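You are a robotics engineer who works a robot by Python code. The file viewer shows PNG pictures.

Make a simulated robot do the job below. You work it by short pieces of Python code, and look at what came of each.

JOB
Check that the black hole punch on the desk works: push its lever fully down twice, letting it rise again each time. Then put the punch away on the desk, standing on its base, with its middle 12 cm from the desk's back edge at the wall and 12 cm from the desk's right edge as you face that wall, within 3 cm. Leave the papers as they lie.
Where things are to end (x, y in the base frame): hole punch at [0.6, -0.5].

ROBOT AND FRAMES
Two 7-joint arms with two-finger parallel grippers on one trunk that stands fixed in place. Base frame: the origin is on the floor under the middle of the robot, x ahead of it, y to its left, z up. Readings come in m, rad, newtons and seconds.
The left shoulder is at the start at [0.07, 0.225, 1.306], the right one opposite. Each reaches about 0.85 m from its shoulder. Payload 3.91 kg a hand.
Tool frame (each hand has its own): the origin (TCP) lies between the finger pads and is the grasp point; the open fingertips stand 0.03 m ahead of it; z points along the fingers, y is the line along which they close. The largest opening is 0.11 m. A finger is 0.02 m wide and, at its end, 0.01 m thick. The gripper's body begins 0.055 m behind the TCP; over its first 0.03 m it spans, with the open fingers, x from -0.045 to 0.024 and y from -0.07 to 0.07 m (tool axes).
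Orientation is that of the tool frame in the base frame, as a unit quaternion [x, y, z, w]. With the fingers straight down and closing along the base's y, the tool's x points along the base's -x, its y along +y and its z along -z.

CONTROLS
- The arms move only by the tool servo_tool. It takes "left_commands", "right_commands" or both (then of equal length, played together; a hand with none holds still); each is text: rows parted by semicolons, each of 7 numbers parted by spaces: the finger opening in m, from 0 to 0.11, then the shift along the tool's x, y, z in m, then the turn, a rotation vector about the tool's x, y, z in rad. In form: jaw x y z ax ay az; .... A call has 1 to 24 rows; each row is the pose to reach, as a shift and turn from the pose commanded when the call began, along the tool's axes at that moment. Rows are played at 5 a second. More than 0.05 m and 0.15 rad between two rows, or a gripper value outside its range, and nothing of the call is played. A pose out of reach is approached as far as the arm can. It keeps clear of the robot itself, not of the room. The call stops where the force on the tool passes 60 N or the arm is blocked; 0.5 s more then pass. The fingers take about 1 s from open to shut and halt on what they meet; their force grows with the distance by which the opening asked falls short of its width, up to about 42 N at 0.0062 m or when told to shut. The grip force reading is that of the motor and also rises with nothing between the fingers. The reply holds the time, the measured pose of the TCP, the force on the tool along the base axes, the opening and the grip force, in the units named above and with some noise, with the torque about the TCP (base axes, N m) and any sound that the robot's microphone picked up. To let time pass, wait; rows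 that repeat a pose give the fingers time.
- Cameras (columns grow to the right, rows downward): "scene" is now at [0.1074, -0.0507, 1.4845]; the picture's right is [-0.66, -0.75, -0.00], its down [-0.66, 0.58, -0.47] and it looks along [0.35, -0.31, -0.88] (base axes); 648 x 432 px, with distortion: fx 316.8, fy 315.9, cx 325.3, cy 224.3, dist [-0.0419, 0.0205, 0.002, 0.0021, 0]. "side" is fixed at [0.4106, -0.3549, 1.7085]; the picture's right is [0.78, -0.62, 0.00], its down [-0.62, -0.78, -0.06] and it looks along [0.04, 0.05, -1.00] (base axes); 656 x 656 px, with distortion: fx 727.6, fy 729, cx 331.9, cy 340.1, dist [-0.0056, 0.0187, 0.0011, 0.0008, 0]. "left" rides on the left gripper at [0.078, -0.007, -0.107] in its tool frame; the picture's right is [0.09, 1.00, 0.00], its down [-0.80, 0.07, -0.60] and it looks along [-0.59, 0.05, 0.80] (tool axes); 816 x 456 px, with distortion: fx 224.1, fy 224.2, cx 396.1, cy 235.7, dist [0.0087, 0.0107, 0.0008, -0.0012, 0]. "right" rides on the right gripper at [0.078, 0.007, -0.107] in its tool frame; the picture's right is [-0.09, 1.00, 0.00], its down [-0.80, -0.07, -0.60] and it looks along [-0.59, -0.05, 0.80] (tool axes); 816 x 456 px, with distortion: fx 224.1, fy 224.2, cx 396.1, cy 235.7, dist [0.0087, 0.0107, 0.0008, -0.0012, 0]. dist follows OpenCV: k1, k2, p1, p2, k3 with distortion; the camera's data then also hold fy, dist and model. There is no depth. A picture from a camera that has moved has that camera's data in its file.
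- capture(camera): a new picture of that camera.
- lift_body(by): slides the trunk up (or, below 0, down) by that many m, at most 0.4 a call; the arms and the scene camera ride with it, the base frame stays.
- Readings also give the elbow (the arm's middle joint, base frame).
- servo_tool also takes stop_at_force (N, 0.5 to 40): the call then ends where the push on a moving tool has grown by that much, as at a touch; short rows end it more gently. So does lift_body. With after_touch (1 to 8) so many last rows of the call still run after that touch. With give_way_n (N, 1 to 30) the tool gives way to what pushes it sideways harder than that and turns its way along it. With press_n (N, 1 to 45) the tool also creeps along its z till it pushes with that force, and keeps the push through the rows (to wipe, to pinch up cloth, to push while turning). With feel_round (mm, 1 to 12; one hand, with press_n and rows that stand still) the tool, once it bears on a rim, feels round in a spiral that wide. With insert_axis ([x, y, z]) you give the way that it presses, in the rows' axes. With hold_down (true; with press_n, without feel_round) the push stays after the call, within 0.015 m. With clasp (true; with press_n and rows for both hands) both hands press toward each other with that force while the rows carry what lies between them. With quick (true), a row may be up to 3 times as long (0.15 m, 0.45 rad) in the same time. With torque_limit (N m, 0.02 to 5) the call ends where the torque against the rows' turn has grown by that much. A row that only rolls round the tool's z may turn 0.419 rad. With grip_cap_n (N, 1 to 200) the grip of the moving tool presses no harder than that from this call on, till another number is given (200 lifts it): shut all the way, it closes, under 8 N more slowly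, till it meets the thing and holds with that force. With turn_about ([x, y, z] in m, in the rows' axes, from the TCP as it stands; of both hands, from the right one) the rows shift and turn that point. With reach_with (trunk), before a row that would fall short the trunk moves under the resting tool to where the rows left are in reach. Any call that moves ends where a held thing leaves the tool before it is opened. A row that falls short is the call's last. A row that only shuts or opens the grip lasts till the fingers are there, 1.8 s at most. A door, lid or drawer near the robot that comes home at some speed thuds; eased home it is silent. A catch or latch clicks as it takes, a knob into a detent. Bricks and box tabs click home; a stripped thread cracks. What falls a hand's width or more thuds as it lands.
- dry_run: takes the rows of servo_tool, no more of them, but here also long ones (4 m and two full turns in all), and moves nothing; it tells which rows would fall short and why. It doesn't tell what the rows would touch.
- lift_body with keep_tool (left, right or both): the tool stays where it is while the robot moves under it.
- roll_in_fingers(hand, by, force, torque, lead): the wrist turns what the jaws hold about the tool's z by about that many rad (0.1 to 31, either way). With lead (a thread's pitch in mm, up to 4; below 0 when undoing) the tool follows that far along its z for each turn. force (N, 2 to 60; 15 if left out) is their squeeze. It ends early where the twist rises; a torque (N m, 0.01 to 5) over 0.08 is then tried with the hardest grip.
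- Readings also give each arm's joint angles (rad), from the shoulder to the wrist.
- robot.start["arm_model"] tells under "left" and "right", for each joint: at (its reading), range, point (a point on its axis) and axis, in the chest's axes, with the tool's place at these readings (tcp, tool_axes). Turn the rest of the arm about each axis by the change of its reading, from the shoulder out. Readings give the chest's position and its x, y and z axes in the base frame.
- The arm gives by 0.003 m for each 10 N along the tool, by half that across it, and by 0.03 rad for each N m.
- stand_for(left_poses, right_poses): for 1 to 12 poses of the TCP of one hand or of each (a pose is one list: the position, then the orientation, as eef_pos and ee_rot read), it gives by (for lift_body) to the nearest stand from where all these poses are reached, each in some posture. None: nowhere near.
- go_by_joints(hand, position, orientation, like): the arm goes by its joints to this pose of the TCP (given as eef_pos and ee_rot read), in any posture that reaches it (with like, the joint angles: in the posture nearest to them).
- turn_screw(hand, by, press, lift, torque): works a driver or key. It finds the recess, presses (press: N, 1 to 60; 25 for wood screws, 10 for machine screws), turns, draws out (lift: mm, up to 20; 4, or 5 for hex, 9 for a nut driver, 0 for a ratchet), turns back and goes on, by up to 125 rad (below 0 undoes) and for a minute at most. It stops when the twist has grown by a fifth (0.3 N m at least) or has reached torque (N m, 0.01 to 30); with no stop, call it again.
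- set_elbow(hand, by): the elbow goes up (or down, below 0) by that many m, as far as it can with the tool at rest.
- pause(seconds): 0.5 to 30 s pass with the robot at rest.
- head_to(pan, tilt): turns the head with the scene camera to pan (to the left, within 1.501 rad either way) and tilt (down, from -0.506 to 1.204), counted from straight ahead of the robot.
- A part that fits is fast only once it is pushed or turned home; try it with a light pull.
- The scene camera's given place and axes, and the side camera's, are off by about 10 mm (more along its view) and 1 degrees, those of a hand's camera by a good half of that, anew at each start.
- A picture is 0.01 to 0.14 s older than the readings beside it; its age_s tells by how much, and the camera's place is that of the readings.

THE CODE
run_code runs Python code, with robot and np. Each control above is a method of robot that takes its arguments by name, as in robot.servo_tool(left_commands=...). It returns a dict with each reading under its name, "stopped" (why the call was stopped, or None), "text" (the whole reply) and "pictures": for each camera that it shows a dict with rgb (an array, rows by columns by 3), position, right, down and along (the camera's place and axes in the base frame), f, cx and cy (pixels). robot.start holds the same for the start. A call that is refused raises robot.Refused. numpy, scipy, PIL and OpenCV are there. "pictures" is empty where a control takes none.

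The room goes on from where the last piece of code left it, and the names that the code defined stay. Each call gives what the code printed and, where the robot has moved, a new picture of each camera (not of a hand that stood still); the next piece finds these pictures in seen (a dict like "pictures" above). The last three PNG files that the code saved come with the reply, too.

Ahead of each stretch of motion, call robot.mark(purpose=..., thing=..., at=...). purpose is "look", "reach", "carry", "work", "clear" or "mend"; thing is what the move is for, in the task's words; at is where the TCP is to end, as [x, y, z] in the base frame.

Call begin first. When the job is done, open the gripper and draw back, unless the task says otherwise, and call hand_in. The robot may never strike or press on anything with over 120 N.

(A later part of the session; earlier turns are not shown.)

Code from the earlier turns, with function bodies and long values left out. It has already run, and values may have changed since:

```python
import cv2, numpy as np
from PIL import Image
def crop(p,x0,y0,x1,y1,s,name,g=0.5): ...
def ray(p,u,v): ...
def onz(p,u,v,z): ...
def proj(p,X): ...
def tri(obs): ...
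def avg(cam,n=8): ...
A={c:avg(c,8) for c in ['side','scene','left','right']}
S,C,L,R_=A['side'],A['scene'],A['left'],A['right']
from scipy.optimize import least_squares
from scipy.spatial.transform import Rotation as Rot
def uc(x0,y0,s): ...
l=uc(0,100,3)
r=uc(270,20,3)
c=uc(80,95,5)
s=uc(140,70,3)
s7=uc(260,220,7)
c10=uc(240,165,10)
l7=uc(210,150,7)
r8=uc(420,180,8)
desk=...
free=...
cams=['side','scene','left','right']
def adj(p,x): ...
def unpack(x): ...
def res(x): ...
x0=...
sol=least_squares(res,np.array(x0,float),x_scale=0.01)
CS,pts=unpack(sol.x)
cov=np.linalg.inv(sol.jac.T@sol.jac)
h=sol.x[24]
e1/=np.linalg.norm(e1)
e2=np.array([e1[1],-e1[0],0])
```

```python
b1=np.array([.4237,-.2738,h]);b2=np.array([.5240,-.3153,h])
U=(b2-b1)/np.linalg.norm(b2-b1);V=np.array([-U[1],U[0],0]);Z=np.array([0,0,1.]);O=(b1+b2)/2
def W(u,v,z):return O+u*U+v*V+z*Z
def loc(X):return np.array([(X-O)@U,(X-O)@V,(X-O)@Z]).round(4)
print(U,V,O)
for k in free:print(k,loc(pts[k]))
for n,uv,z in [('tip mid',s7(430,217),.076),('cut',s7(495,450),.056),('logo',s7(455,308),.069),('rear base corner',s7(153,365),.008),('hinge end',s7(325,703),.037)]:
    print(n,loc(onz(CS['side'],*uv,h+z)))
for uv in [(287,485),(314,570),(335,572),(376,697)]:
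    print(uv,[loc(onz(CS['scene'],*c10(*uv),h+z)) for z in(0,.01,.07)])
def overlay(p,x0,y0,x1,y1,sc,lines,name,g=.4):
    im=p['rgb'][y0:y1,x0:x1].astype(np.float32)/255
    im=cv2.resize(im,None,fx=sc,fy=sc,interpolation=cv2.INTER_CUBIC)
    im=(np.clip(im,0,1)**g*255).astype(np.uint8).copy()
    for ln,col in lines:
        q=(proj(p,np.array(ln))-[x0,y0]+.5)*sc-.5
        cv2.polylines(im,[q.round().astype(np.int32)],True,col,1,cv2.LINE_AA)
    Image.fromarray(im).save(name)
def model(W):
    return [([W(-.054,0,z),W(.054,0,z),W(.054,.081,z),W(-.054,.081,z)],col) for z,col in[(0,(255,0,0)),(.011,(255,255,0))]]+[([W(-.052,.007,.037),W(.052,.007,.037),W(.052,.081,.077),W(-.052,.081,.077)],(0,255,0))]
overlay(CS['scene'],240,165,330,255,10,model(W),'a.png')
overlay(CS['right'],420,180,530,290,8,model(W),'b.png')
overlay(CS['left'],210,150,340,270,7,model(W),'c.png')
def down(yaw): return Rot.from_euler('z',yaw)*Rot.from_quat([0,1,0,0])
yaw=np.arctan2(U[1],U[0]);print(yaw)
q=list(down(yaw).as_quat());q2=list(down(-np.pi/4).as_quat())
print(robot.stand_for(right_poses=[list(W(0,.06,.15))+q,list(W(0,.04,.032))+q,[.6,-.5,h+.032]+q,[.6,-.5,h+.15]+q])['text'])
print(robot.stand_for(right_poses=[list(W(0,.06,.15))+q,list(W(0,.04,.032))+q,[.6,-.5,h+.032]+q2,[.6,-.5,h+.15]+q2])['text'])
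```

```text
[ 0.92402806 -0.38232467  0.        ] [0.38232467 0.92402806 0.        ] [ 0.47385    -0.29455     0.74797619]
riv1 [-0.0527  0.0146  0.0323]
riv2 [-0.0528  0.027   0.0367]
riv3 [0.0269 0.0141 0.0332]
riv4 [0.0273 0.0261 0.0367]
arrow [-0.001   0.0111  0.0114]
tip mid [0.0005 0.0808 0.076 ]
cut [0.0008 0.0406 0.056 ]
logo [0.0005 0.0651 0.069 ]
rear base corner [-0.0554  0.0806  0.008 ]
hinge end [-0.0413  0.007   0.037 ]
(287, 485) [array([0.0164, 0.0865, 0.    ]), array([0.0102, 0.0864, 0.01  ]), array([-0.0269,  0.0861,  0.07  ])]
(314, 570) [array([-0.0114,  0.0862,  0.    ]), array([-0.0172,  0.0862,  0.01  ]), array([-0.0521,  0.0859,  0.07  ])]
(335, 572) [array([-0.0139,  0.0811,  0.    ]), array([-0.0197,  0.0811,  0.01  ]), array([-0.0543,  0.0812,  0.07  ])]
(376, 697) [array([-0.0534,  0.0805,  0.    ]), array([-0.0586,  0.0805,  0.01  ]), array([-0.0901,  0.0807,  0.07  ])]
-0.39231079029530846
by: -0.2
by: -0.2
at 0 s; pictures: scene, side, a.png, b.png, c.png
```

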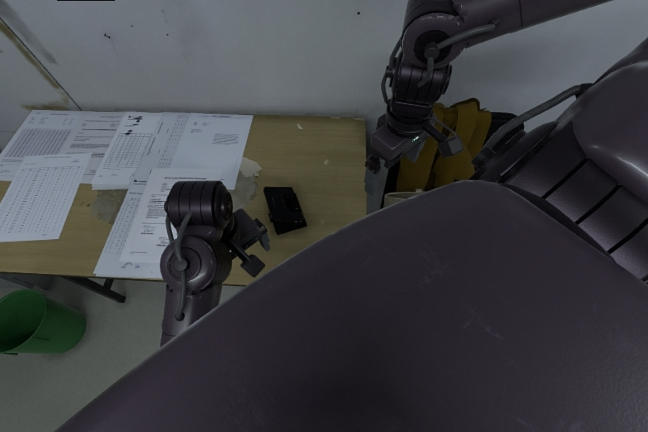

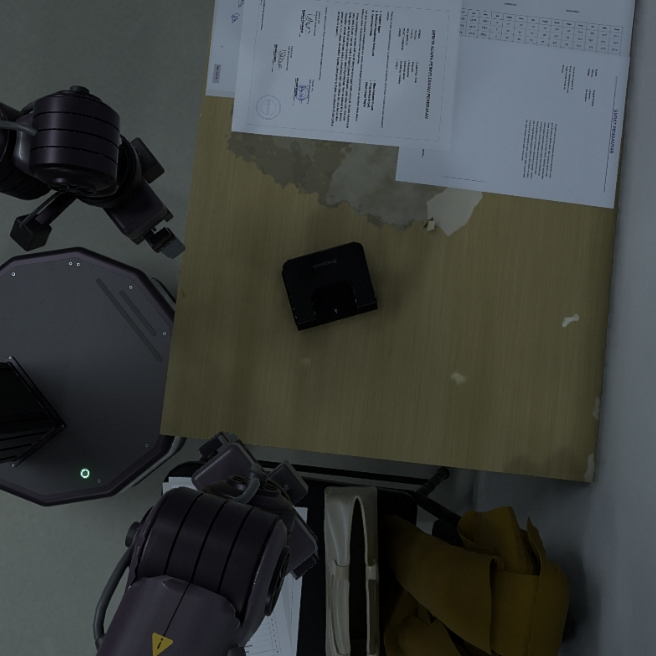

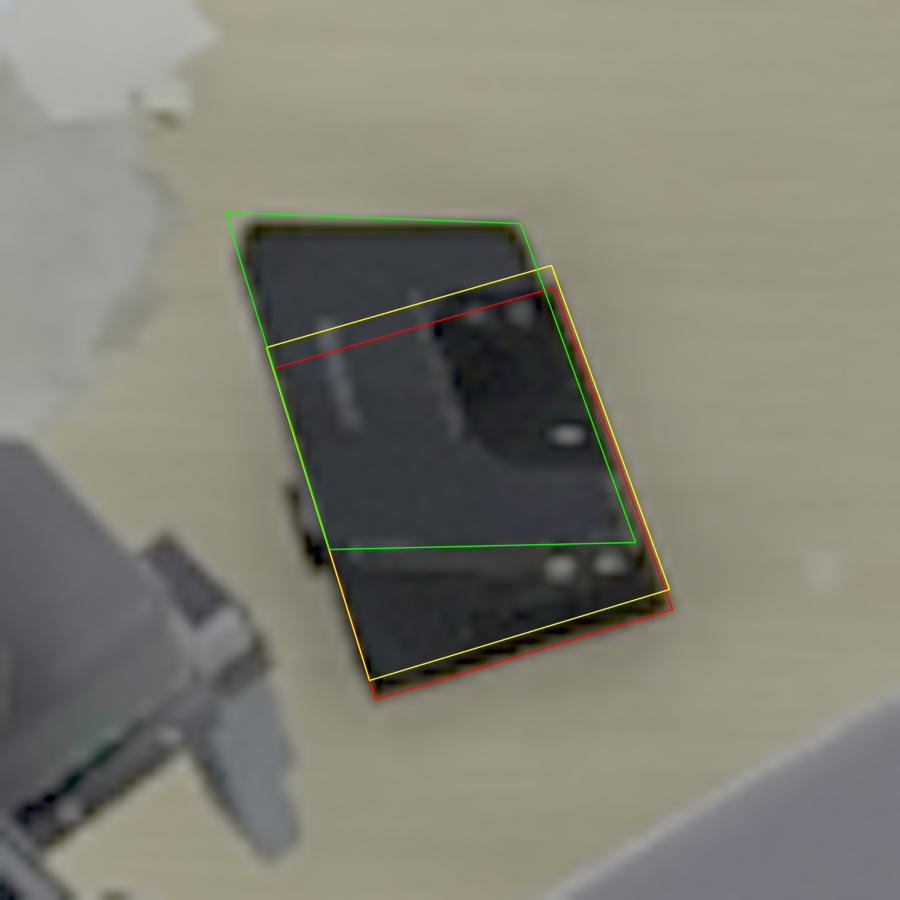

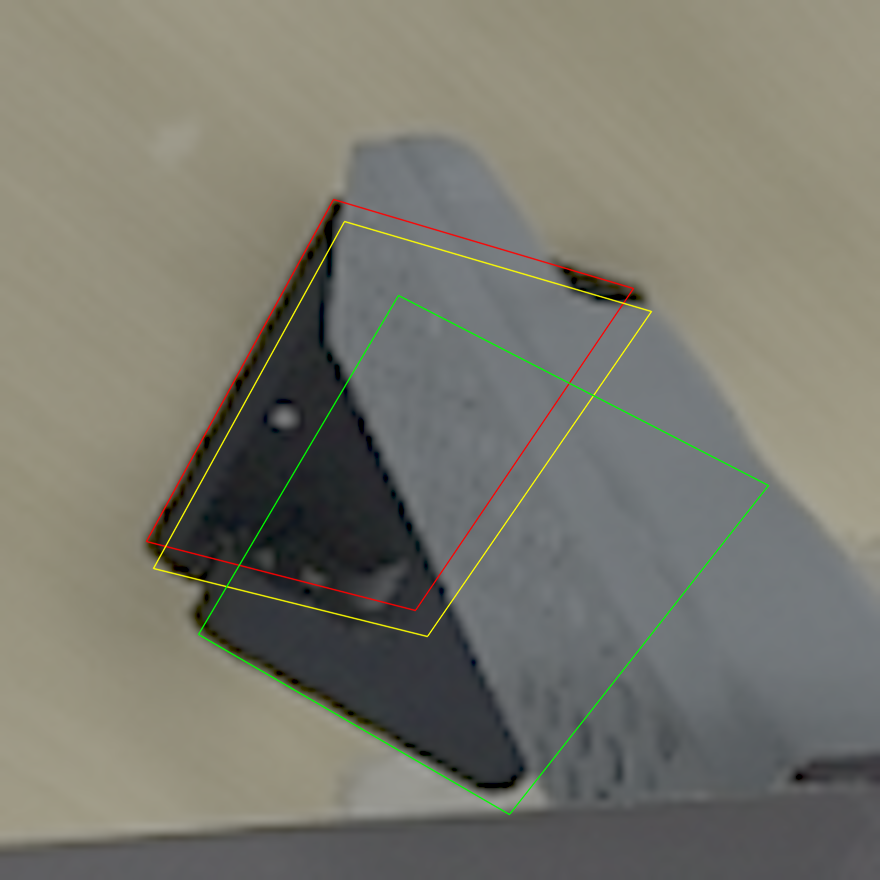

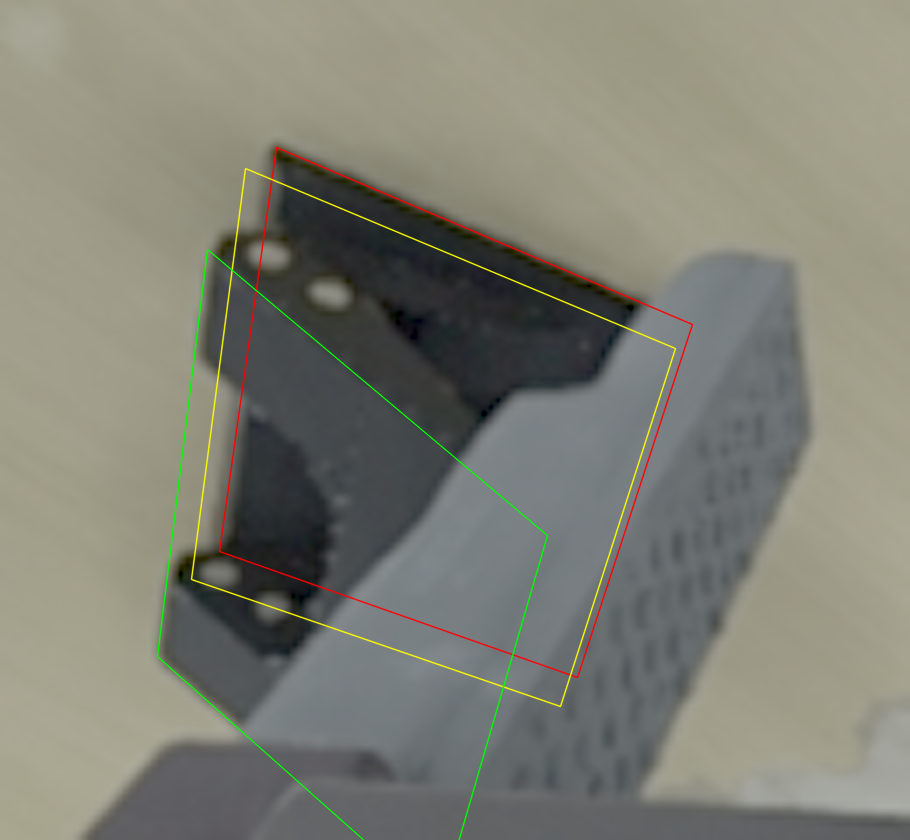

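```python
print('bag',tri([(CS['side'],350,487),(CS['right'],337,179),(CS['scene'],385,195)]))
st=robot.start
cmd={'right':(np.array(st['right_eef_pos']),Rot.from_quat(st['right_ee_rot'])),'left':(np.array(st['left_eef_pos']),Rot.from_quat(st['left_ee_rot']))}
def rows(poses,base):
    p0,R0=base;out=[]
    for jaw,p,Rq in poses:
        d=R0.inv().apply(np.array(p)-p0);rv=(R0.inv()*Rq).as_rotvec()
        out.append(' '.join(f'{x:.5f}' for x in [jaw,*d,*rv]))
    return '; '.join(out)
Rg=down(yaw)
ps=[(0,W(0,.055,.15),Rg),(0,W(0,.065,.07),Rg),(0.11,W(0,.043,.12),Rg),(0.11,W(0,.043,.032),Rg),(0.08,W(0,.043,.08),Rg),(0.08,[.6,-.5,h+.08],Rg),(0.08,[.6,-.5,h+.032],Rg)]
print(robot.dry_run(right_commands=rows(ps,cmd['right']))['text'])
AM=st['arm_model']
def fk(side,qs):
    m=AM[side];T=np.eye(4);js=[]
    for i in range(7):
        a=np.array(m['axis'][i]);a/=np.linalg.norm(a);p=np.array(m['point'][i])
        js.append(T[:3,:3]@p+T[:3,3])
        Rm=Rot.from_rotvec(a*(qs[i]-m['at'][i])).as_matrix();M=np.eye(4);M[:3,:3]=Rm;M[:3,3]=p-Rm@p;T=T@M
    return T[:3,:3]@m['tcp']+T[:3,3],T[:3,:3]@np.array(m['tool_axes']).T,np.array(js)
def ik(side,p,Rq,dz,q0=None):
    m=AM[side];q0=np.array(m['at']) if q0 is None else q0;ch=np.array(st['chest position'])+[0,0,dz];rg=np.array(m['range'])
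    def f(q):
        a,b,_=fk(side,q);return np.r_[(a+ch-p)*100,(Rot.from_matrix(b)*Rq.inv()).as_rotvec()*30,(q-q0)*.05]
    s_=least_squares(f,np.clip(q0,rg[:,0]+.021,rg[:,1]-.021),bounds=(rg[:,0]+.02,rg[:,1]-.02))
    return s_.x.round(2),round(np.linalg.norm(s_.fun[:3])/100,4),(fk(side,s_.x)[2][3]+ch).round(3)
for dz in(0,-.08,-.1,-.12,-.15,-.2):
    print(dz,ik('right',np.array([.6,-.5,h+.03]),Rg,dz),ik('right',W(0,.043,.03),Rg,dz),'\n   L',ik('left',*cmd['left'],dz))
```

```text
bag (array([ 0.346 , -0.4807,  0.7742]), [0.0078, 0.0055, 0.0029])
right hand would fall short: row 7 (row 7: the arm is stretched; short by 0.045 m and 0.0 rad; the last pose is in reach with the trunk moved by -0.05 m; with reach_with the robot looks for a place from which the rows are in reach)
0 (array([ 0.92,  0.39,  0.28,  0.12, -0.  , -1.07, -0.09]), np.float64(0.0193), array([ 0.302, -0.345,  1.157])) (array([-1.13,  2.55,  0.22,  1.82, -0.33,  0.11,  2.98]), np.float64(0.1196), array([ 0.305, -0.39 ,  1.396])) 
   L (array([ 0.16, -0.12, -0.81,  1.76,  0.09, -1.96,  0.73]), np.float64(0.0), array([0.132, 0.174, 1.016]))
-0.08 (array([ 0.97,  0.49,  0.1 ,  0.23, -0.55, -1.22,  0.45]), np.float64(0.0), array([ 0.3  , -0.368,  1.095])) (array([ 0.83,  0.72, -1.03,  1.35, -1.44, -0.52,  2.41]), np.float64(0.0), array([ 0.251, -0.411,  1.075])) 
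   L (array([ 0.16, -0.16, -0.77,  1.87,  0.  , -1.99,  0.78]), np.float64(0.0316), array([0.132, 0.164, 0.938]))
-0.1 (array([ 0.99,  0.52,  0.06,  0.25, -0.73, -1.23,  0.62]), np.float64(0.0), array([ 0.299, -0.374,  1.082])) (array([ 0.93,  0.76, -1.14,  1.41, -1.45, -0.43,  2.48]), np.float64(0.0), array([ 0.259, -0.42 ,  1.077])) 
   L (array([ 0.17, -0.16, -0.77,  1.9 ,  0.  , -1.99,  0.78]), np.float64(0.0403), array([0.134, 0.162, 0.918]))
-0.12 (array([ 1.02,  0.54,  0.03,  0.26, -0.87, -1.24,  0.75]), np.float64(0.0), array([ 0.3 , -0.38,  1.07])) (array([ 1.03,  0.8 , -1.25,  1.46, -1.45, -0.35,  2.55]), np.float64(0.0), array([ 0.265, -0.427,  1.079])) 
   L (array([ 0.17, -0.17, -0.77,  1.92,  0.  , -1.99,  0.78]), np.float64(0.0489), array([0.136, 0.16 , 0.899]))
-0.15 (array([ 1.08,  0.57, -0.03,  0.25, -1.05, -1.25,  0.91]), np.float64(0.0), array([ 0.304, -0.386,  1.056])) (array([ 1.19,  0.84, -1.4 ,  1.54, -1.45, -0.25,  2.63]), np.float64(0.0), array([ 0.272, -0.435,  1.08 ])) 
   L (array([ 0.19, -0.18, -0.77,  1.95,  0.  , -1.99,  0.78]), np.float64(0.0616), array([0.139, 0.157, 0.871]))
-0.2 (array([-1.13,  2.55,  0.09,  1.1 , -0.42,  0.76,  2.7 ]), np.float64(0.0259), array([ 0.304, -0.392,  1.195])) (array([ 1.44,  0.87, -1.6 ,  1.63, -1.45, -0.09,  2.72]), np.float64(0.0), array([ 0.277, -0.441,  1.08 ])) 
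   L (array([ 0.22, -0.21, -0.76,  1.98,  0.  , -1.99,  0.78]), np.float64(0.0825), array([0.148, 0.148, 0.825]))
at 0 s; pictures: scene, side
```

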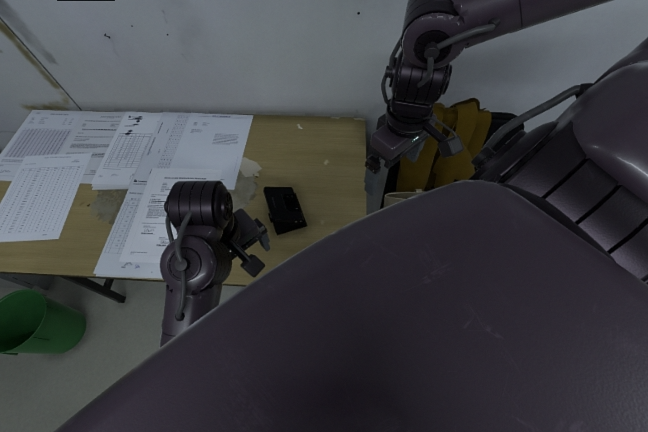

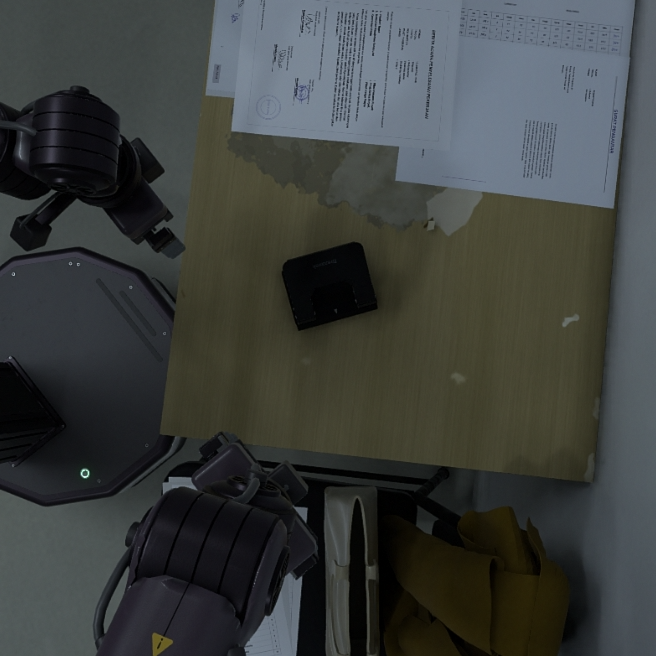

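```python
robot.mark(purpose='reach',thing='hole punch lever',at=[float(x) for x in W(0,.056,.125)])
r0=robot.lift_body(by=-0.10);print(r0['text'])
cmd={k:(np.array(r0[k+'_eef_pos']),Rot.from_quat(r0[k+'_ee_rot'])) for k in('left','right')}
ps=[(0,W(0,.056,.125),Rg),(0,W(0,.07,.065),Rg),(0.11,W(0,.043,.12),Rg),(0.11,W(0,.043,.032),Rg),(0.08,W(0,.043,.08),Rg),(0.08,[.6,-.5,h+.08],Rg),(0.08,[.6,-.5,h+.025],Rg)]
print(robot.dry_run(right_commands=rows(ps,cmd['right']))['text'])
```

```text
time: 1.8
left_eef_pos: [0.3698, -0.0697, 0.8453]
left_ee_rot: [0.0, 1.0, 0.001, 0.0]
left_ft_force: [0.2, 0.1, 0.5]
left_ft_torque: [-0.03, -0.01, -0.01]
left_width: 0.1101
left_gripper_force: 0.2
left_joint angles: [0.159, -0.117, -0.803, 1.772, 0.087, -1.967, 0.73]
left_elbow: [0.1313, 0.1789, 0.914]
right_eef_pos: [0.2936, -0.3947, 0.9192]
right_ee_rot: [0.0, 1.0, 0.001, -0.001]
right_ft_force: [0.3, 0.2, 1.2]
right_ft_torque: [-0.04, 0.0, 0.03]
right_width: 0.11
right_gripper_force: 0.1
right_joint angles: [0.148, 2.032, -0.518, 2.318, -1.012, 0.113, 2.192]
right_elbow: [0.0732, -0.4971, 1.3314]
trunk travel left (down, up): [-0.701, 0.239]
chest position: [0.0019, -0.0033, 1.2049]
chest axes: [[1.0, 0.0, -0.0022], [0.0, 1.0, 0.002], [0.0022, -0.002, 1.0]]
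head pan, tilt: [-0.723, 1.079]
right hand would fall short: row 2, 3, 4, 5, 6, 7 (row 2: joint 1, 2, 7 at its end (1 is at the shoulder); short by 0.046 m and 0.0 rad; another posture of the arm reaches the last pose; with reach_with the robot looks for a place from which the rows are in reach)
at 2 s; pictures: scene, right, left, side
```

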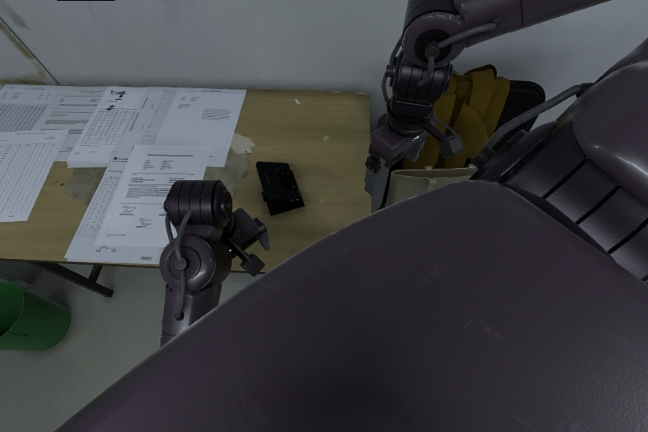

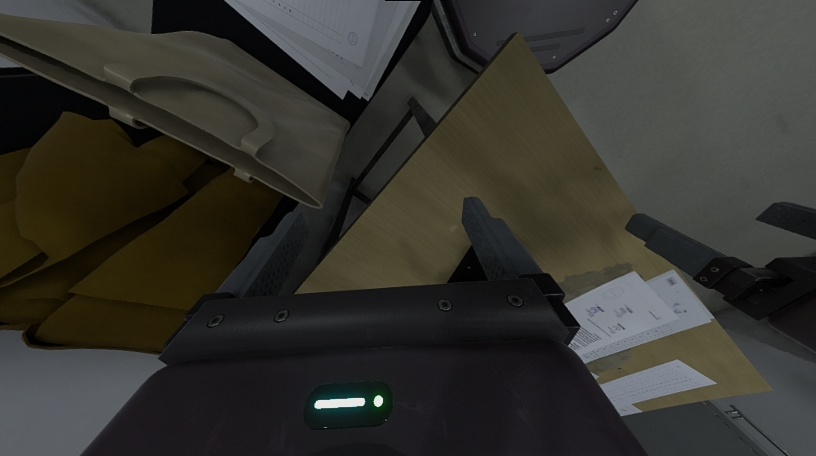

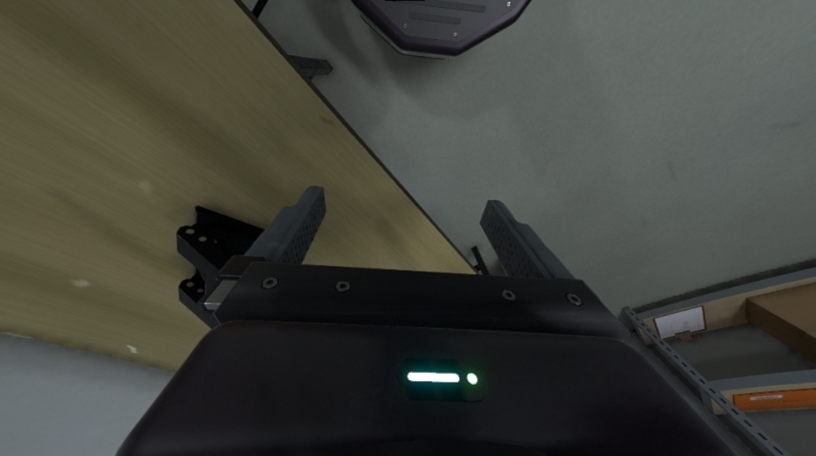

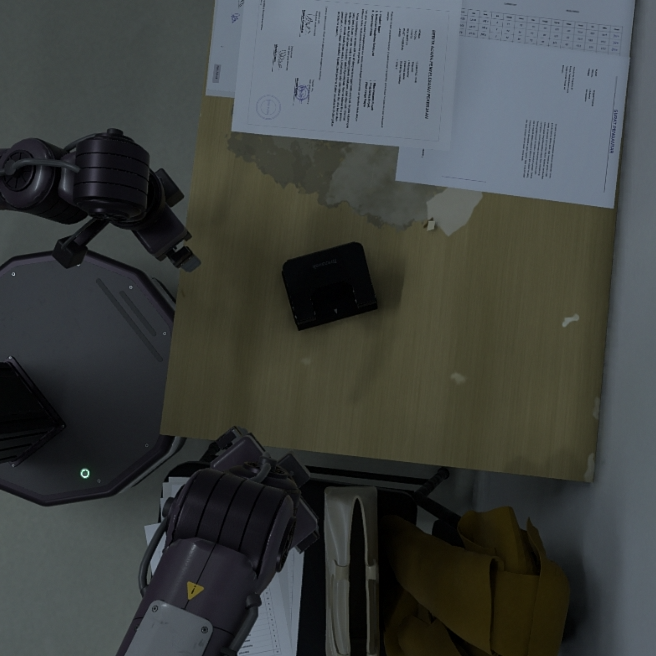

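```python
ch=np.array(r0['chest position']);CR=np.array(r0['chest axes']).T;rg=np.array(AM['right']['range'])
def ik2(p,Rq,q0,fix):
    def f(q):
        a,b,_=fk('right',q);return np.r_[(CR@a+ch-p)*100,(Rot.from_matrix(CR@b)*Rq.inv()).as_rotvec()*30,(q[fix[0]]-fix[1])*3]
    s_=least_squares(f,q0)
    q=s_.x;return q,round(float(np.linalg.norm(s_.fun)),3),(CR@fk('right',q)[2][3]+ch).round(3),np.minimum(q-rg[:,0],rg[:,1]-q).min().round(2)
qc=np.array(r0['right_joint angles'])
for name,p in[('pre',W(0,.056,.125)),('grasp',W(0,.043,.032)),('goal',np.array([.6,-.5,h+.032]))]:
    print(name);q=np.array([.5,.1,-.2,1.3,-.2,-1.3,.8])
    for q3 in (0.3,0,-.3,-.5,-.7,-.9,-1.1,-1.4,-1.8):
        q,e,el,mg=ik2(p,Rg,q,(2,q3));print(q.round(2),e,el,mg)
```

```text
pre
[ 0.31 -0.19  0.3   1.75 -0.59 -2.07  0.68] 0.0 [ 0.178 -0.174  0.93 ] -0.07
[ 0.26  0.04 -0.    1.78  0.09 -2.03  0.3 ] 0.0 [ 0.164 -0.238  0.92 ] -0.03
[ 0.33  0.28 -0.3   1.73  0.74 -2.1  -0.07] 0.0 [ 0.18  -0.302  0.937] -0.09
[ 0.42  0.41 -0.5   1.68  1.08 -2.19 -0.25] 0.0 [ 0.199 -0.336  0.958] -0.19
[ 0.54  0.51 -0.7   1.62  1.34 -2.31 -0.37] 0.0 [ 0.218 -0.362  0.983] -0.3
[ 0.66  0.6  -0.9   1.58  1.52 -2.43 -0.44] 0.0 [ 0.236 -0.381  1.009] -0.42
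[ 0.78  0.65 -1.1   1.53  1.67 -2.55 -0.48] 0.0 [ 0.251 -0.394  1.035] -0.54
[ 0.98  0.7  -1.4   1.48  1.85 -2.72 -0.49] 0.0 [ 0.272 -0.403  1.073] -0.72
[ 1.24  0.69 -1.8   1.42  2.05 -2.95 -0.47] 0.0 [ 0.298 -0.401  1.121] -0.95
grasp
[ 0.22 -0.1   0.3   1.58 -0.69 -1.82  0.8 ] 0.0 [ 0.152 -0.201  0.917] 0.19
[ 0.16  0.05  0.    1.63  0.21 -1.79  0.18] 0.0 [ 0.136 -0.239  0.912] 0.22
[ 0.27  0.2  -0.3   1.52  1.06 -1.87 -0.4 ] 0.0 [ 0.165 -0.279  0.925] 0.13
[ 0.38  0.3  -0.5   1.41  1.45 -2.   -0.65] 0.0 [ 0.192 -0.304  0.942] 0.0
[ 0.48  0.39 -0.7   1.34  1.68 -2.16 -0.75] 0.0 [ 0.212 -0.328  0.962] -0.21
[ 0.58  0.47 -0.9   1.28  1.82 -2.32 -0.78] 0.0 [ 0.229 -0.347  0.982] -0.36
[ 0.68  0.52 -1.1   1.24  1.93 -2.48 -0.77] 0.0 [ 0.245 -0.36   1.002] -0.47
[ 0.84  0.57 -1.4   1.19  2.06 -2.69 -0.73] 0.0 [ 0.267 -0.371  1.032] -0.68
[ 1.05  0.57 -1.8   1.12  2.22 -2.96 -0.64] 0.0 [ 0.295 -0.37   1.07 ] -0.96
goal
[ 0.82  0.41  0.3   0.55 -0.34 -1.44  0.23] 0.0 [ 0.282 -0.351  1.034] 0.52
[ 1.04  0.52 -0.    0.19 -0.76 -1.2   0.65] 0.0 [ 0.303 -0.376  1.092] 0.15
[ 1.25  0.5  -0.19 -0.13 -0.7  -1.02  0.59] 0.372 [ 0.326 -0.367  1.139] -0.17
[ 1.25  0.5  -0.25 -0.14 -0.76 -0.98  0.66] 0.879 [ 0.327 -0.366  1.14 ] -0.17
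[ 1.26  0.5  -0.33 -0.13 -0.84 -0.94  0.75] 1.375 [ 0.328 -0.364  1.141] -0.17
[ 1.26  0.5  -0.42 -0.12 -0.93 -0.87  0.85] 1.852 [ 0.328 -0.363  1.14 ] -0.15
[ 1.25  0.5  -0.6  -0.08 -1.06 -0.73  1.02] 2.288 [ 0.328 -0.36   1.137] -0.11
[ 1.27  0.52 -1.57  0.15 -1.24  0.1   1.61] 2.495 [ 0.327 -0.358  1.125] 0.12
[ 1.32  0.48 -2.23  0.22 -1.05  0.65  1.98] 1.915 [ 0.331 -0.349  1.124] 0.19
at 2 s; pictures: none, as the robot has not moved
```

```python
rng=np.random.default_rng(0)
def allik(p,Rq,n=40):
    out=[]
    for i in range(n):
        q0=rng.uniform(rg[:,0]+.05,rg[:,1]-.05)
        def f(q):
            a,b,_=fk('right',q);return np.r_[(CR@a+ch-p)*100,(Rot.from_matrix(CR@b)*Rq.inv()).as_rotvec()*30]
        s_=least_squares(f,q0,bounds=(rg[:,0],rg[:,1]),max_nfev=40)
        if s_.cost<1e-3:
            q=s_.x;out.append((q.round(2),(CR@fk('right',q)[2][3]+ch).round(3),np.minimum(q-rg[:,0],rg[:,1]-q).min().round(2)))
    out.sort(key=lambda t:t[1][2]);return out
for name,p in[('pre',W(0,.056,.125)),('grasp',W(0,.043,.032)),('goal',np.array([.6,-.5,h+.032]))]:
    print(name)
    for t in allik(p,Rg):print(*t)
```

```text
pre
[ 1.43  0.82 -1.59  1.59 -1.45 -0.1   2.73] [ 0.285 -0.432  1.174] 0.02
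[ 1.44  0.82 -1.61  1.6  -1.44 -0.09  2.73] [ 0.285 -0.432  1.177] 0.03
[ 1.47  0.82 -1.65  1.6  -1.42 -0.07  2.74] [ 0.286 -0.432  1.182] 0.05
[ 1.57  0.81 -1.8   1.62 -1.35 -0.01  2.77] [ 0.289 -0.43   1.201] 0.12
[ 1.68  0.79 -1.96  1.64 -1.26  0.06  2.81] [ 0.292 -0.426  1.223] 0.2
[-1.15  2.51  0.71  1.7  -0.94  0.26  2.97] [ 0.303 -0.393  1.293] 0.0
[-1.15  2.51  0.71  1.7  -0.94  0.26  2.97] [ 0.302 -0.393  1.293] 0.0
grasp
[ 0.16  0.01  0.07  1.63 -0.01 -1.79  0.33] [ 0.135 -0.23   0.912] 0.22
[ 0.16  0.02  0.04  1.63  0.09 -1.79  0.26] [ 0.135 -0.234  0.912] 0.22
[ 0.16  0.01  0.06  1.63  0.02 -1.79  0.31] [ 0.135 -0.231  0.912] 0.22
[ 0.16  0.05 -0.02  1.62  0.26 -1.79  0.15] [ 0.137 -0.241  0.913] 0.22
[ 0.17 -0.03  0.16  1.62 -0.27 -1.79  0.5 ] [ 0.138 -0.219  0.913] 0.21
[ 0.37  0.29 -0.48  1.42  1.43 -1.99 -0.64] [ 0.19  -0.302  0.941] 0.02
[ 0.38  0.3  -0.5   1.41  1.45 -2.01 -0.65] [ 0.192 -0.305  0.943] 0.0
[ 0.42 -0.25  0.64  1.41 -1.46 -2.01  1.3 ] [ 0.202 -0.164  0.943] 0.0
[ 0.95  0.77 -1.16  1.41 -1.45 -0.42  2.49] [ 0.259 -0.42   1.079] 0.02
[ 1.    0.78 -1.24  1.42 -1.42 -0.38  2.51] [ 0.263 -0.423  1.088] 0.05
[ 1.25  0.8  -1.63  1.47 -1.26 -0.19  2.61] [ 0.28  -0.427  1.133] 0.21
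[ 1.28  0.8  -1.68  1.47 -1.24 -0.17  2.62] [ 0.283 -0.426  1.14 ] 0.23
[ 1.67  0.67 -2.29  1.55 -0.92  0.09  2.84] [ 0.313 -0.401  1.216] 0.16
[ 1.81 -0.39  2.55  1.58  0.68  0.21 -2.35] [ 0.346 -0.121  1.256] 0.01
goal
[ 0.82  0.4   0.31  0.57 -0.28 -1.45  0.17] [ 0.282 -0.348  1.031] 0.53
[ 0.83  0.41  0.3   0.55 -0.35 -1.44  0.24] [ 0.282 -0.351  1.035] 0.51
[ 0.83  0.42  0.29  0.54 -0.38 -1.43  0.26] [ 0.282 -0.353  1.036] 0.5
[ 0.86  0.45  0.26  0.49 -0.5  -1.4   0.38] [ 0.284 -0.36   1.044] 0.45
[ 0.99  0.31  0.38  0.36  0.66 -1.32 -0.71] [ 0.316 -0.323  1.064] 0.33
[ 0.95  0.5   0.14  0.34 -0.68 -1.3   0.57] [ 0.293 -0.372  1.068] 0.3
[ 1.    0.52  0.06  0.26 -0.73 -1.24  0.62] [ 0.298 -0.375  1.081] 0.22
[ 1.01  0.52  0.05  0.24 -0.74 -1.24  0.63] [ 0.299 -0.375  1.083] 0.21
[ 1.11  0.53 -0.07  0.09 -0.76 -1.14  0.66] [ 0.31  -0.375  1.107] 0.06
[ 1.17  0.36  0.48  0.04  0.75 -1.11 -0.82] [ 0.331 -0.34   1.114] 0.01
[ 1.14  0.52 -0.11  0.04 -0.75 -1.11  0.65] [ 0.314 -0.373  1.115] 0.0
[ 1.18  0.36  0.48  0.04  0.75 -1.11 -0.81] [ 0.332 -0.34   1.115] 0.0
[ 1.14  0.52 -0.11  0.04 -0.75 -1.11  0.65] [ 0.314 -0.373  1.115] 0.0
at 2 s; pictures: none, as the robot has not moved
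```

```python
def tilt(a): return Rot.from_rotvec(-a*V)*Rg   # fingers lean toward +U
print(tilt(.1).apply([0,0,1]))
qlow=ik2(W(0,.056,.125),tilt(.1),np.array([.26,.04,0,1.78,.09,-2,.3]),(2,0.0));print(qlow)
qout=ik2(W(0,.056,.125),Rg,np.array([1.57,.81,-1.8,1.62,-1.35,0,2.77]),(2,-1.85));print(qout)
for qq in(qlow[0],qout[0]):
    for t in np.linspace(0,1,9):
        a,b,js=fk('right',qc+(qq-qc)*t);print((CR@a+ch).round(3),(CR@b)[:,2].round(2),(CR@js[3]+ch).round(3))
    print()
for via in([],[(0.05,[.42,-.36,.87],Rg)],[(0.05,[.36,-.33,.85],Rg)],[(0.05,[.45,-.40,.90],down(0))],[(0.05,[.33,-.28,.88],down(0))],[(0.05,W(0,.03,.13),down(0))]):
    print(via and via[0][1],robot.dry_run(right_commands=rows(via+ps,cmd['right']))['text'])
```

```text
[ 0.09224888 -0.03816878 -0.99500417]
(array([ 2.01064579e-01,  4.20429851e-02, -2.15075037e-26,  1.84374806e+00,
        1.03947478e-02, -1.95257377e+00,  3.76477621e-01]), 0.0, array([ 0.148, -0.238,  0.915]), np.float64(0.05))
(array([ 1.61078477,  0.80706881, -1.85      ,  1.6256707 , -1.31927163,
        0.01432384,  2.77965825]), 0.0, array([ 0.29 , -0.429,  1.209]), np.float64(0.15))
[ 0.29  -0.394  0.919] [-0.  0. -1.] [ 0.068 -0.498  1.331]
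[ 0.388 -0.35   0.912] [ 0.33  0.08 -0.94] [ 0.078 -0.52   1.262]
[ 0.472 -0.315  0.933] [ 0.61  0.11 -0.79] [ 0.09  -0.525  1.19 ]
[ 0.535 -0.303  0.965] [ 0.79  0.03 -0.61] [ 0.103 -0.512  1.119]
[ 0.572 -0.313  0.987] [ 0.85 -0.12 -0.51] [ 0.115 -0.481  1.054]
[ 0.583 -0.329  0.985] [ 0.79 -0.28 -0.54] [ 0.127 -0.435  0.998]
[ 0.571 -0.333  0.955] [ 0.63 -0.36 -0.69] [ 0.137 -0.377  0.955]
[ 0.539 -0.306  0.91 ] [ 0.39 -0.28 -0.88] [ 0.144 -0.31   0.927]
[ 0.495 -0.243  0.873] [ 0.09 -0.04 -1.  ] [ 0.148 -0.238  0.915]

[ 0.29  -0.394  0.919] [-0.  0. -1.] [ 0.068 -0.498  1.331]
[ 0.307 -0.389  0.9  ] [ 0.03  0.1  -0.99] [ 0.058 -0.515  1.285]
[ 0.326 -0.372  0.879] [ 0.05  0.19 -0.98] [ 0.065 -0.524  1.239]
[ 0.349 -0.345  0.861] [ 0.04  0.27 -0.96] [ 0.087 -0.525  1.199]
[ 0.374 -0.312  0.847] [ 0.02  0.31 -0.95] [ 0.122 -0.519  1.171]
[ 0.4   -0.28   0.841] [-0.02  0.31 -0.95] [ 0.166 -0.506  1.156]
[ 0.428 -0.255  0.841] [-0.04  0.26 -0.97] [ 0.212 -0.486  1.158]
[ 0.459 -0.242  0.851] [-0.04  0.15 -0.99] [ 0.255 -0.46   1.176]
[ 0.495 -0.243  0.873] [-0. -0. -1.] [ 0.29  -0.429  1.209]

[] right hand would fall short: row 2, 3, 4, 5, 6, 7 (row 2: joint 1, 2, 7 at its end (1 is at the shoulder); short by 0.046 m and 0.0 rad; another posture of the arm reaches the last pose; with reach_with the robot looks for a place from which the rows are in reach)
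[0.42, -0.36, 0.87] right hand would fall short: row 3, 4, 5, 6, 7, 8 (row 3: joint 1, 2, 7 at its end (1 is at the shoulder); short by 0.042 m and 0.0 rad; another posture of the arm reaches the last pose; with reach_with the robot looks for a place from which the rows are in reach)
[0.36, -0.33, 0.85] right hand would fall short: row 3, 4, 5, 6, 7, 8 (row 3: joint 1, 2, 7 at its end (1 is at the shoulder); short by 0.045 m and 0.0 rad; another posture of the arm reaches the last pose; with reach_with the robot looks for a place from which the rows are in reach)
[0.45, -0.4, 0.9] right hand would fall short: row 3, 4, 5, 6, 7, 8 (row 3: joint 1, 2, 7 at its end (1 is at the shoulder); short by 0.045 m and 0.0 rad; another posture of the arm reaches the last pose; with reach_with the robot looks for a place from which the rows are in reach)
[0.33, -0.28, 0.88] right hand would fall short: row 3, 4, 5, 6, 7, 8 (row 3: joint 1, 2, 7 at its end (1 is at the shoulder); short by 0.045 m and 0.0 rad; another posture of the arm reaches the last pose; with reach_with the robot looks for a place from which the rows are in reach)
[ 0.48531974 -0.26682916  0.87797619] right hand would fall short: row 3, 4, 5, 6, 7, 8 (row 3: joint 1, 2, 7 at its end (1 is at the shoulder); short by 0.043 m and 0.0 rad; another posture of the arm reaches the last pose; with reach_with the robot looks for a place from which the rows are in reach)
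at 2 s; pictures: scene, side
```

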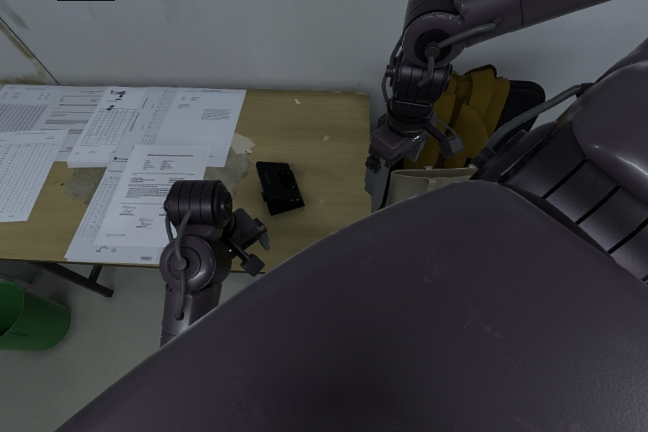

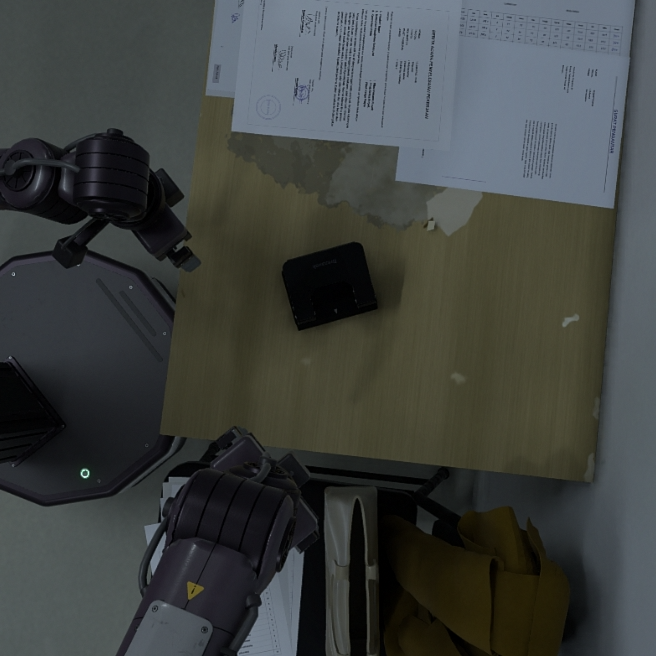

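```python
np.set_printoptions(suppress=True,precision=4)
for a in(0.1,.15,.2,.25):
    for q3 in(-1.0,-1.5,-1.9):
        print(a,*ik2(np.array([.6,-.5,h+.032])-.03*a*U,tilt(a),np.array([1.3,.6,-1.5,.7,-1.2,0,1.9]),(2,q3)))
pv=W(-.025,.025,.17)
for q3 in(-1.7,-1.85,-2.0):
    qout=ik2(pv,Rg,np.array([1.57,.81,-1.8,1.62,-1.35,0,2.77]),(2,q3));print(pv,*qout)
for q3 in(-1.85,-2.0,-2.2):
    print('tilt',*ik2(W(0,.043,.12),tilt(.15),np.array([1.57,.81,-1.8,1.62,-1.35,0,2.77]),(2,q3)))
qout=ik2(pv,Rg,np.array([1.57,.81,-1.8,1.62,-1.35,0,2.77]),(2,-1.8))
for t in np.linspace(0,1,9):
    a,b,js=fk('right',qc+(qout[0]-qc)*t);print((CR@a+ch).round(3),(CR@b)[:,2].round(2),(CR@js[3]+ch).round(3))
```

```text
0.1 [ 1.2262  0.5207 -0.9746  0.0368 -1.1522 -0.3843  1.2815] 0.254 [ 0.325 -0.36   1.125] 0.0
0.1 [ 1.2558  0.5233 -1.5196  0.1439 -1.1785  0.0642  1.5933] 0.342 [ 0.326 -0.358  1.123] 0.11
0.1 [ 1.3007  0.5466 -1.9     0.2756 -1.0939  0.3481  1.8389] 0.0 [ 0.323 -0.365  1.128] 0.24
0.15 [ 1.1084  0.6804 -1.      0.4137 -1.1738 -0.3668  1.4905] 0.0 [ 0.292 -0.401  1.106] 0.29
0.15 [ 1.231   0.6965 -1.5     0.4785 -1.1242 -0.0124  1.7378] 0.0 [ 0.298 -0.403  1.126] 0.34
0.15 [ 1.3456  0.7103 -1.9     0.5916 -1.0049  0.2296  1.9715] 0.0 [ 0.301 -0.407  1.145] 0.46
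0.2 [ 1.0397  0.7672 -1.      0.6096 -1.1408 -0.3653  1.5823] 0.0 [ 0.27  -0.422  1.099] 0.33
0.2 [ 1.2111  0.7951 -1.5     0.6683 -1.0643 -0.0578  1.8198] 0.0 [ 0.279 -0.426  1.128] 0.4
0.2 [ 1.3601  0.7923 -1.9     0.7441 -0.9422  0.1536  2.0303] 0.0 [ 0.287 -0.426  1.152] 0.52
0.25 [ 0.9855  0.8318 -1.      0.7507 -1.0935 -0.3675  1.6421] 0.0 [ 0.254 -0.436  1.096] 0.37
0.25 [ 1.1918  0.8652 -1.5     0.8011 -1.005  -0.0986  1.8721] 0.0 [ 0.264 -0.441  1.129] 0.46
0.25 [ 1.3662  0.855  -1.9     0.8582 -0.8854  0.0862  2.069 ] 0.0 [ 0.274 -0.439  1.156] 0.58
[ 0.4603 -0.2619  0.918 ] [ 1.6133  0.962  -1.7     1.8063 -1.4733  0.002   2.806 ] 0.0 [ 0.256 -0.46   1.211] -0.01
[ 0.4603 -0.2619  0.918 ] [ 1.7282  0.9492 -1.85    1.8202 -1.402   0.0518  2.8257] 0.0 [ 0.257 -0.458  1.23 ] 0.06
[ 0.4603 -0.2619  0.918 ] [ 1.8416  0.9258 -2.      1.8344 -1.3256  0.1019  2.8495] 0.0 [ 0.259 -0.454  1.249] 0.14
tilt [ 1.5939  0.8922 -1.85    1.7649 -1.2648 -0.1779  2.8243] 0.0 [ 0.272 -0.447  1.204] 0.18
tilt [ 1.7045  0.8658 -2.      1.7785 -1.1914 -0.1253  2.8581] 0.0 [ 0.276 -0.442  1.225] 0.14
tilt [ 1.8471  0.81   -2.2     1.7975 -1.0808 -0.0537  2.9123] 0.0 [ 0.282 -0.432  1.254] 0.09
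[ 0.29  -0.394  0.919] [-0.  0. -1.] [ 0.068 -0.498  1.331]
[ 0.302 -0.389  0.906] [ 0.03  0.09 -1.  ] [ 0.055 -0.514  1.29 ]
[ 0.318 -0.372  0.892] [ 0.04  0.17 -0.98] [ 0.059 -0.523  1.249]
[ 0.338 -0.347  0.881] [ 0.04  0.24 -0.97] [ 0.077 -0.526  1.213]
[ 0.36  -0.319  0.875] [ 0.02  0.28 -0.96] [ 0.107 -0.523  1.186]
[ 0.383 -0.291  0.875] [-0.    0.28 -0.96] [ 0.145 -0.515  1.173]
[ 0.407 -0.271  0.881] [-0.03  0.23 -0.97] [ 0.186 -0.501  1.175]
[ 0.432 -0.26   0.895] [-0.03  0.14 -0.99] [ 0.225 -0.482  1.192]
[ 0.46  -0.262  0.918] [-0. -0. -1.] [ 0.257 -0.459  1.223]
at 2 s; pictures: none, as the robot has not moved
```

```python
pv=W(-.015,.03,.16)
qout=ik2(pv,Rg,np.array([1.57,.81,-1.8,1.62,-1.35,0,2.77]),(2,-1.9));print(qout)
robot.mark(purpose='reach',thing='hole punch lever',at=[float(x) for x in pv])
r1=robot.go_by_joints(hand='right',position=[float(x) for x in pv],orientation=[float(x) for x in Rg.as_quat()],like=[float(x) for x in qout[0]]);print(r1['text'])
cmd['right']=(pv,Rg)
Rt=tilt(.15)
ps=[(0,W(0,.056,.11),Rg),(0,W(0,.07,.06),Rg),(0.11,W(0,.043,.12),Rt),(0.11,W(0,.043,.032),Rt),(0.08,W(0,.043,.08),Rt),(0.08,[.6,-.5,h+.08],Rt),(0.08,[.6,-.5,h+.025],Rt),(0.11,[.59,-.5,h+.15],Rt)]
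print(robot.dry_run(right_commands=rows(ps,cmd['right']))['text'])
R1=avg('right',6)
crop(R1,300,160,500,300,6,'a.png',.4)
```

```text
(array([ 1.7372,  0.9116, -1.9   ,  1.7685, -1.3576,  0.0615,  2.8098]), 0.0, array([ 0.266, -0.451,  1.232]), np.float64(0.11))
time: 5.6
left_eef_pos: [0.37, -0.0701, 0.8455]
left_ee_rot: [0.0, 1.0, 0.001, 0.0]
left_ft_force: [0.3, -0.3, 0.3]
left_ft_torque: [0.01, 0.03, 0.03]
left_width: 0.1101
left_gripper_force: 0.1
left_joint angles: [0.161, -0.11, -0.813, 1.768, 0.105, -1.958, 0.721]
left_elbow: [0.1303, 0.1782, 0.9174]
right_eef_pos: [0.473, -0.263, 0.9078]
right_ee_rot: [0.195, 0.981, 0.0, 0.002]
right_ft_force: [0.6, 0.9, 0.7]
right_ft_torque: [-0.04, 0.05, 0.02]
right_width: 0.11
right_gripper_force: 0.0
right_joint angles: [1.747, 0.922, -1.915, 1.791, -1.346, 0.054, 2.82]
right_elbow: [0.2631, -0.4544, 1.2362]
trunk travel left (down, up): [-0.701, 0.239]
chest position: [0.0047, -0.0025, 1.2098]
chest axes: [[1.0, 0.0, -0.0035], [0.0, 1.0, 0.0017], [0.0035, -0.0017, 1.0]]
head pan, tilt: [-0.723, 1.079]
every row is in reach
at 6 s; pictures: scene, right, side, a.png
```

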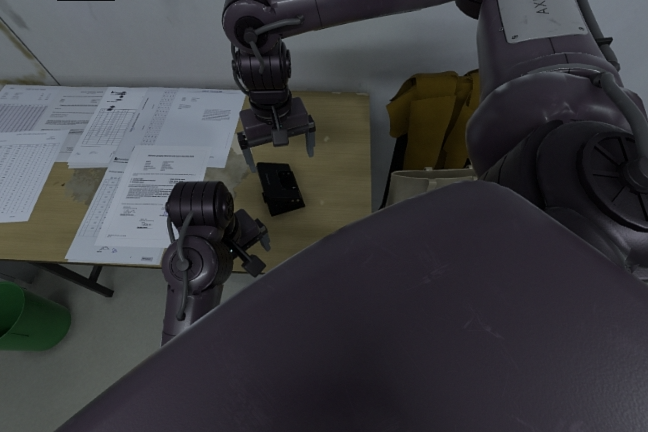

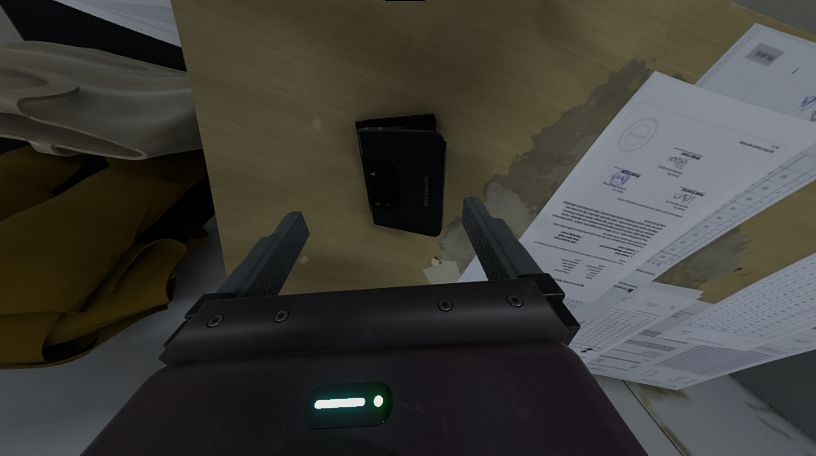

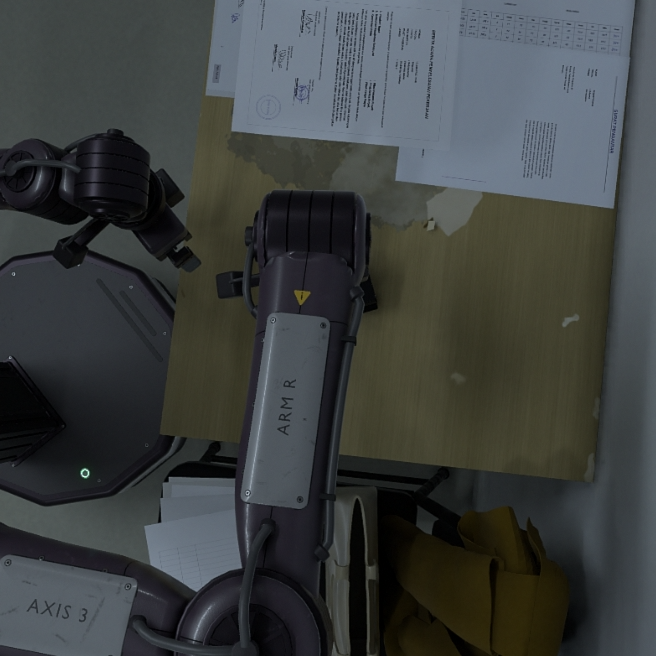

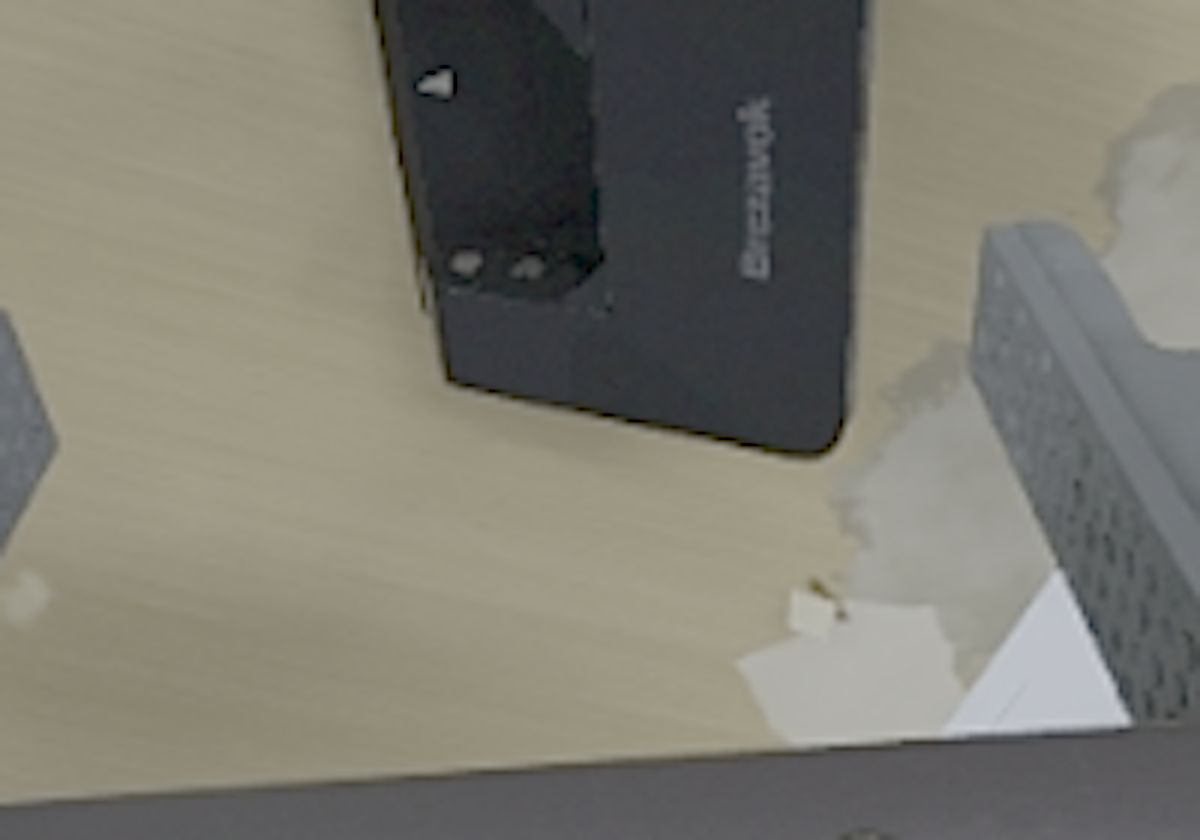

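```python
def camR(p):return np.array([p['right'],p['down'],p['along']]).T
xr=sol.x[18:24];mr=np.r_[camR(A['right']).T@xr[:3],camR(A['right']).T@xr[3:]]
def adjm(p,m):return adj(p,np.r_[camR(p)@m[:3],camR(p)@m[3:]])
tp=np.array(r1['right_eef_pos']);tR=Rot.from_quat(r1['right_ee_rot'])
fing=[([tp+tR.apply([x,y,z]) for x,z in[(-.01,.03),(.01,.03),(.01,-.03),(-.01,-.03)]],(0,255,255)) for y in(-.055,.055)]
overlay(adjm(R1,mr),250,90,530,300,5,model(W)+fing,'a.png')
crop(R1,500,0,816,320,4,'b.png',.6)
L1=avg('left',6);crop(L1,160,190,290,330,7,'c.png',.35)
```

```text
at 6 s; pictures: a.png, b.png, c.png
```

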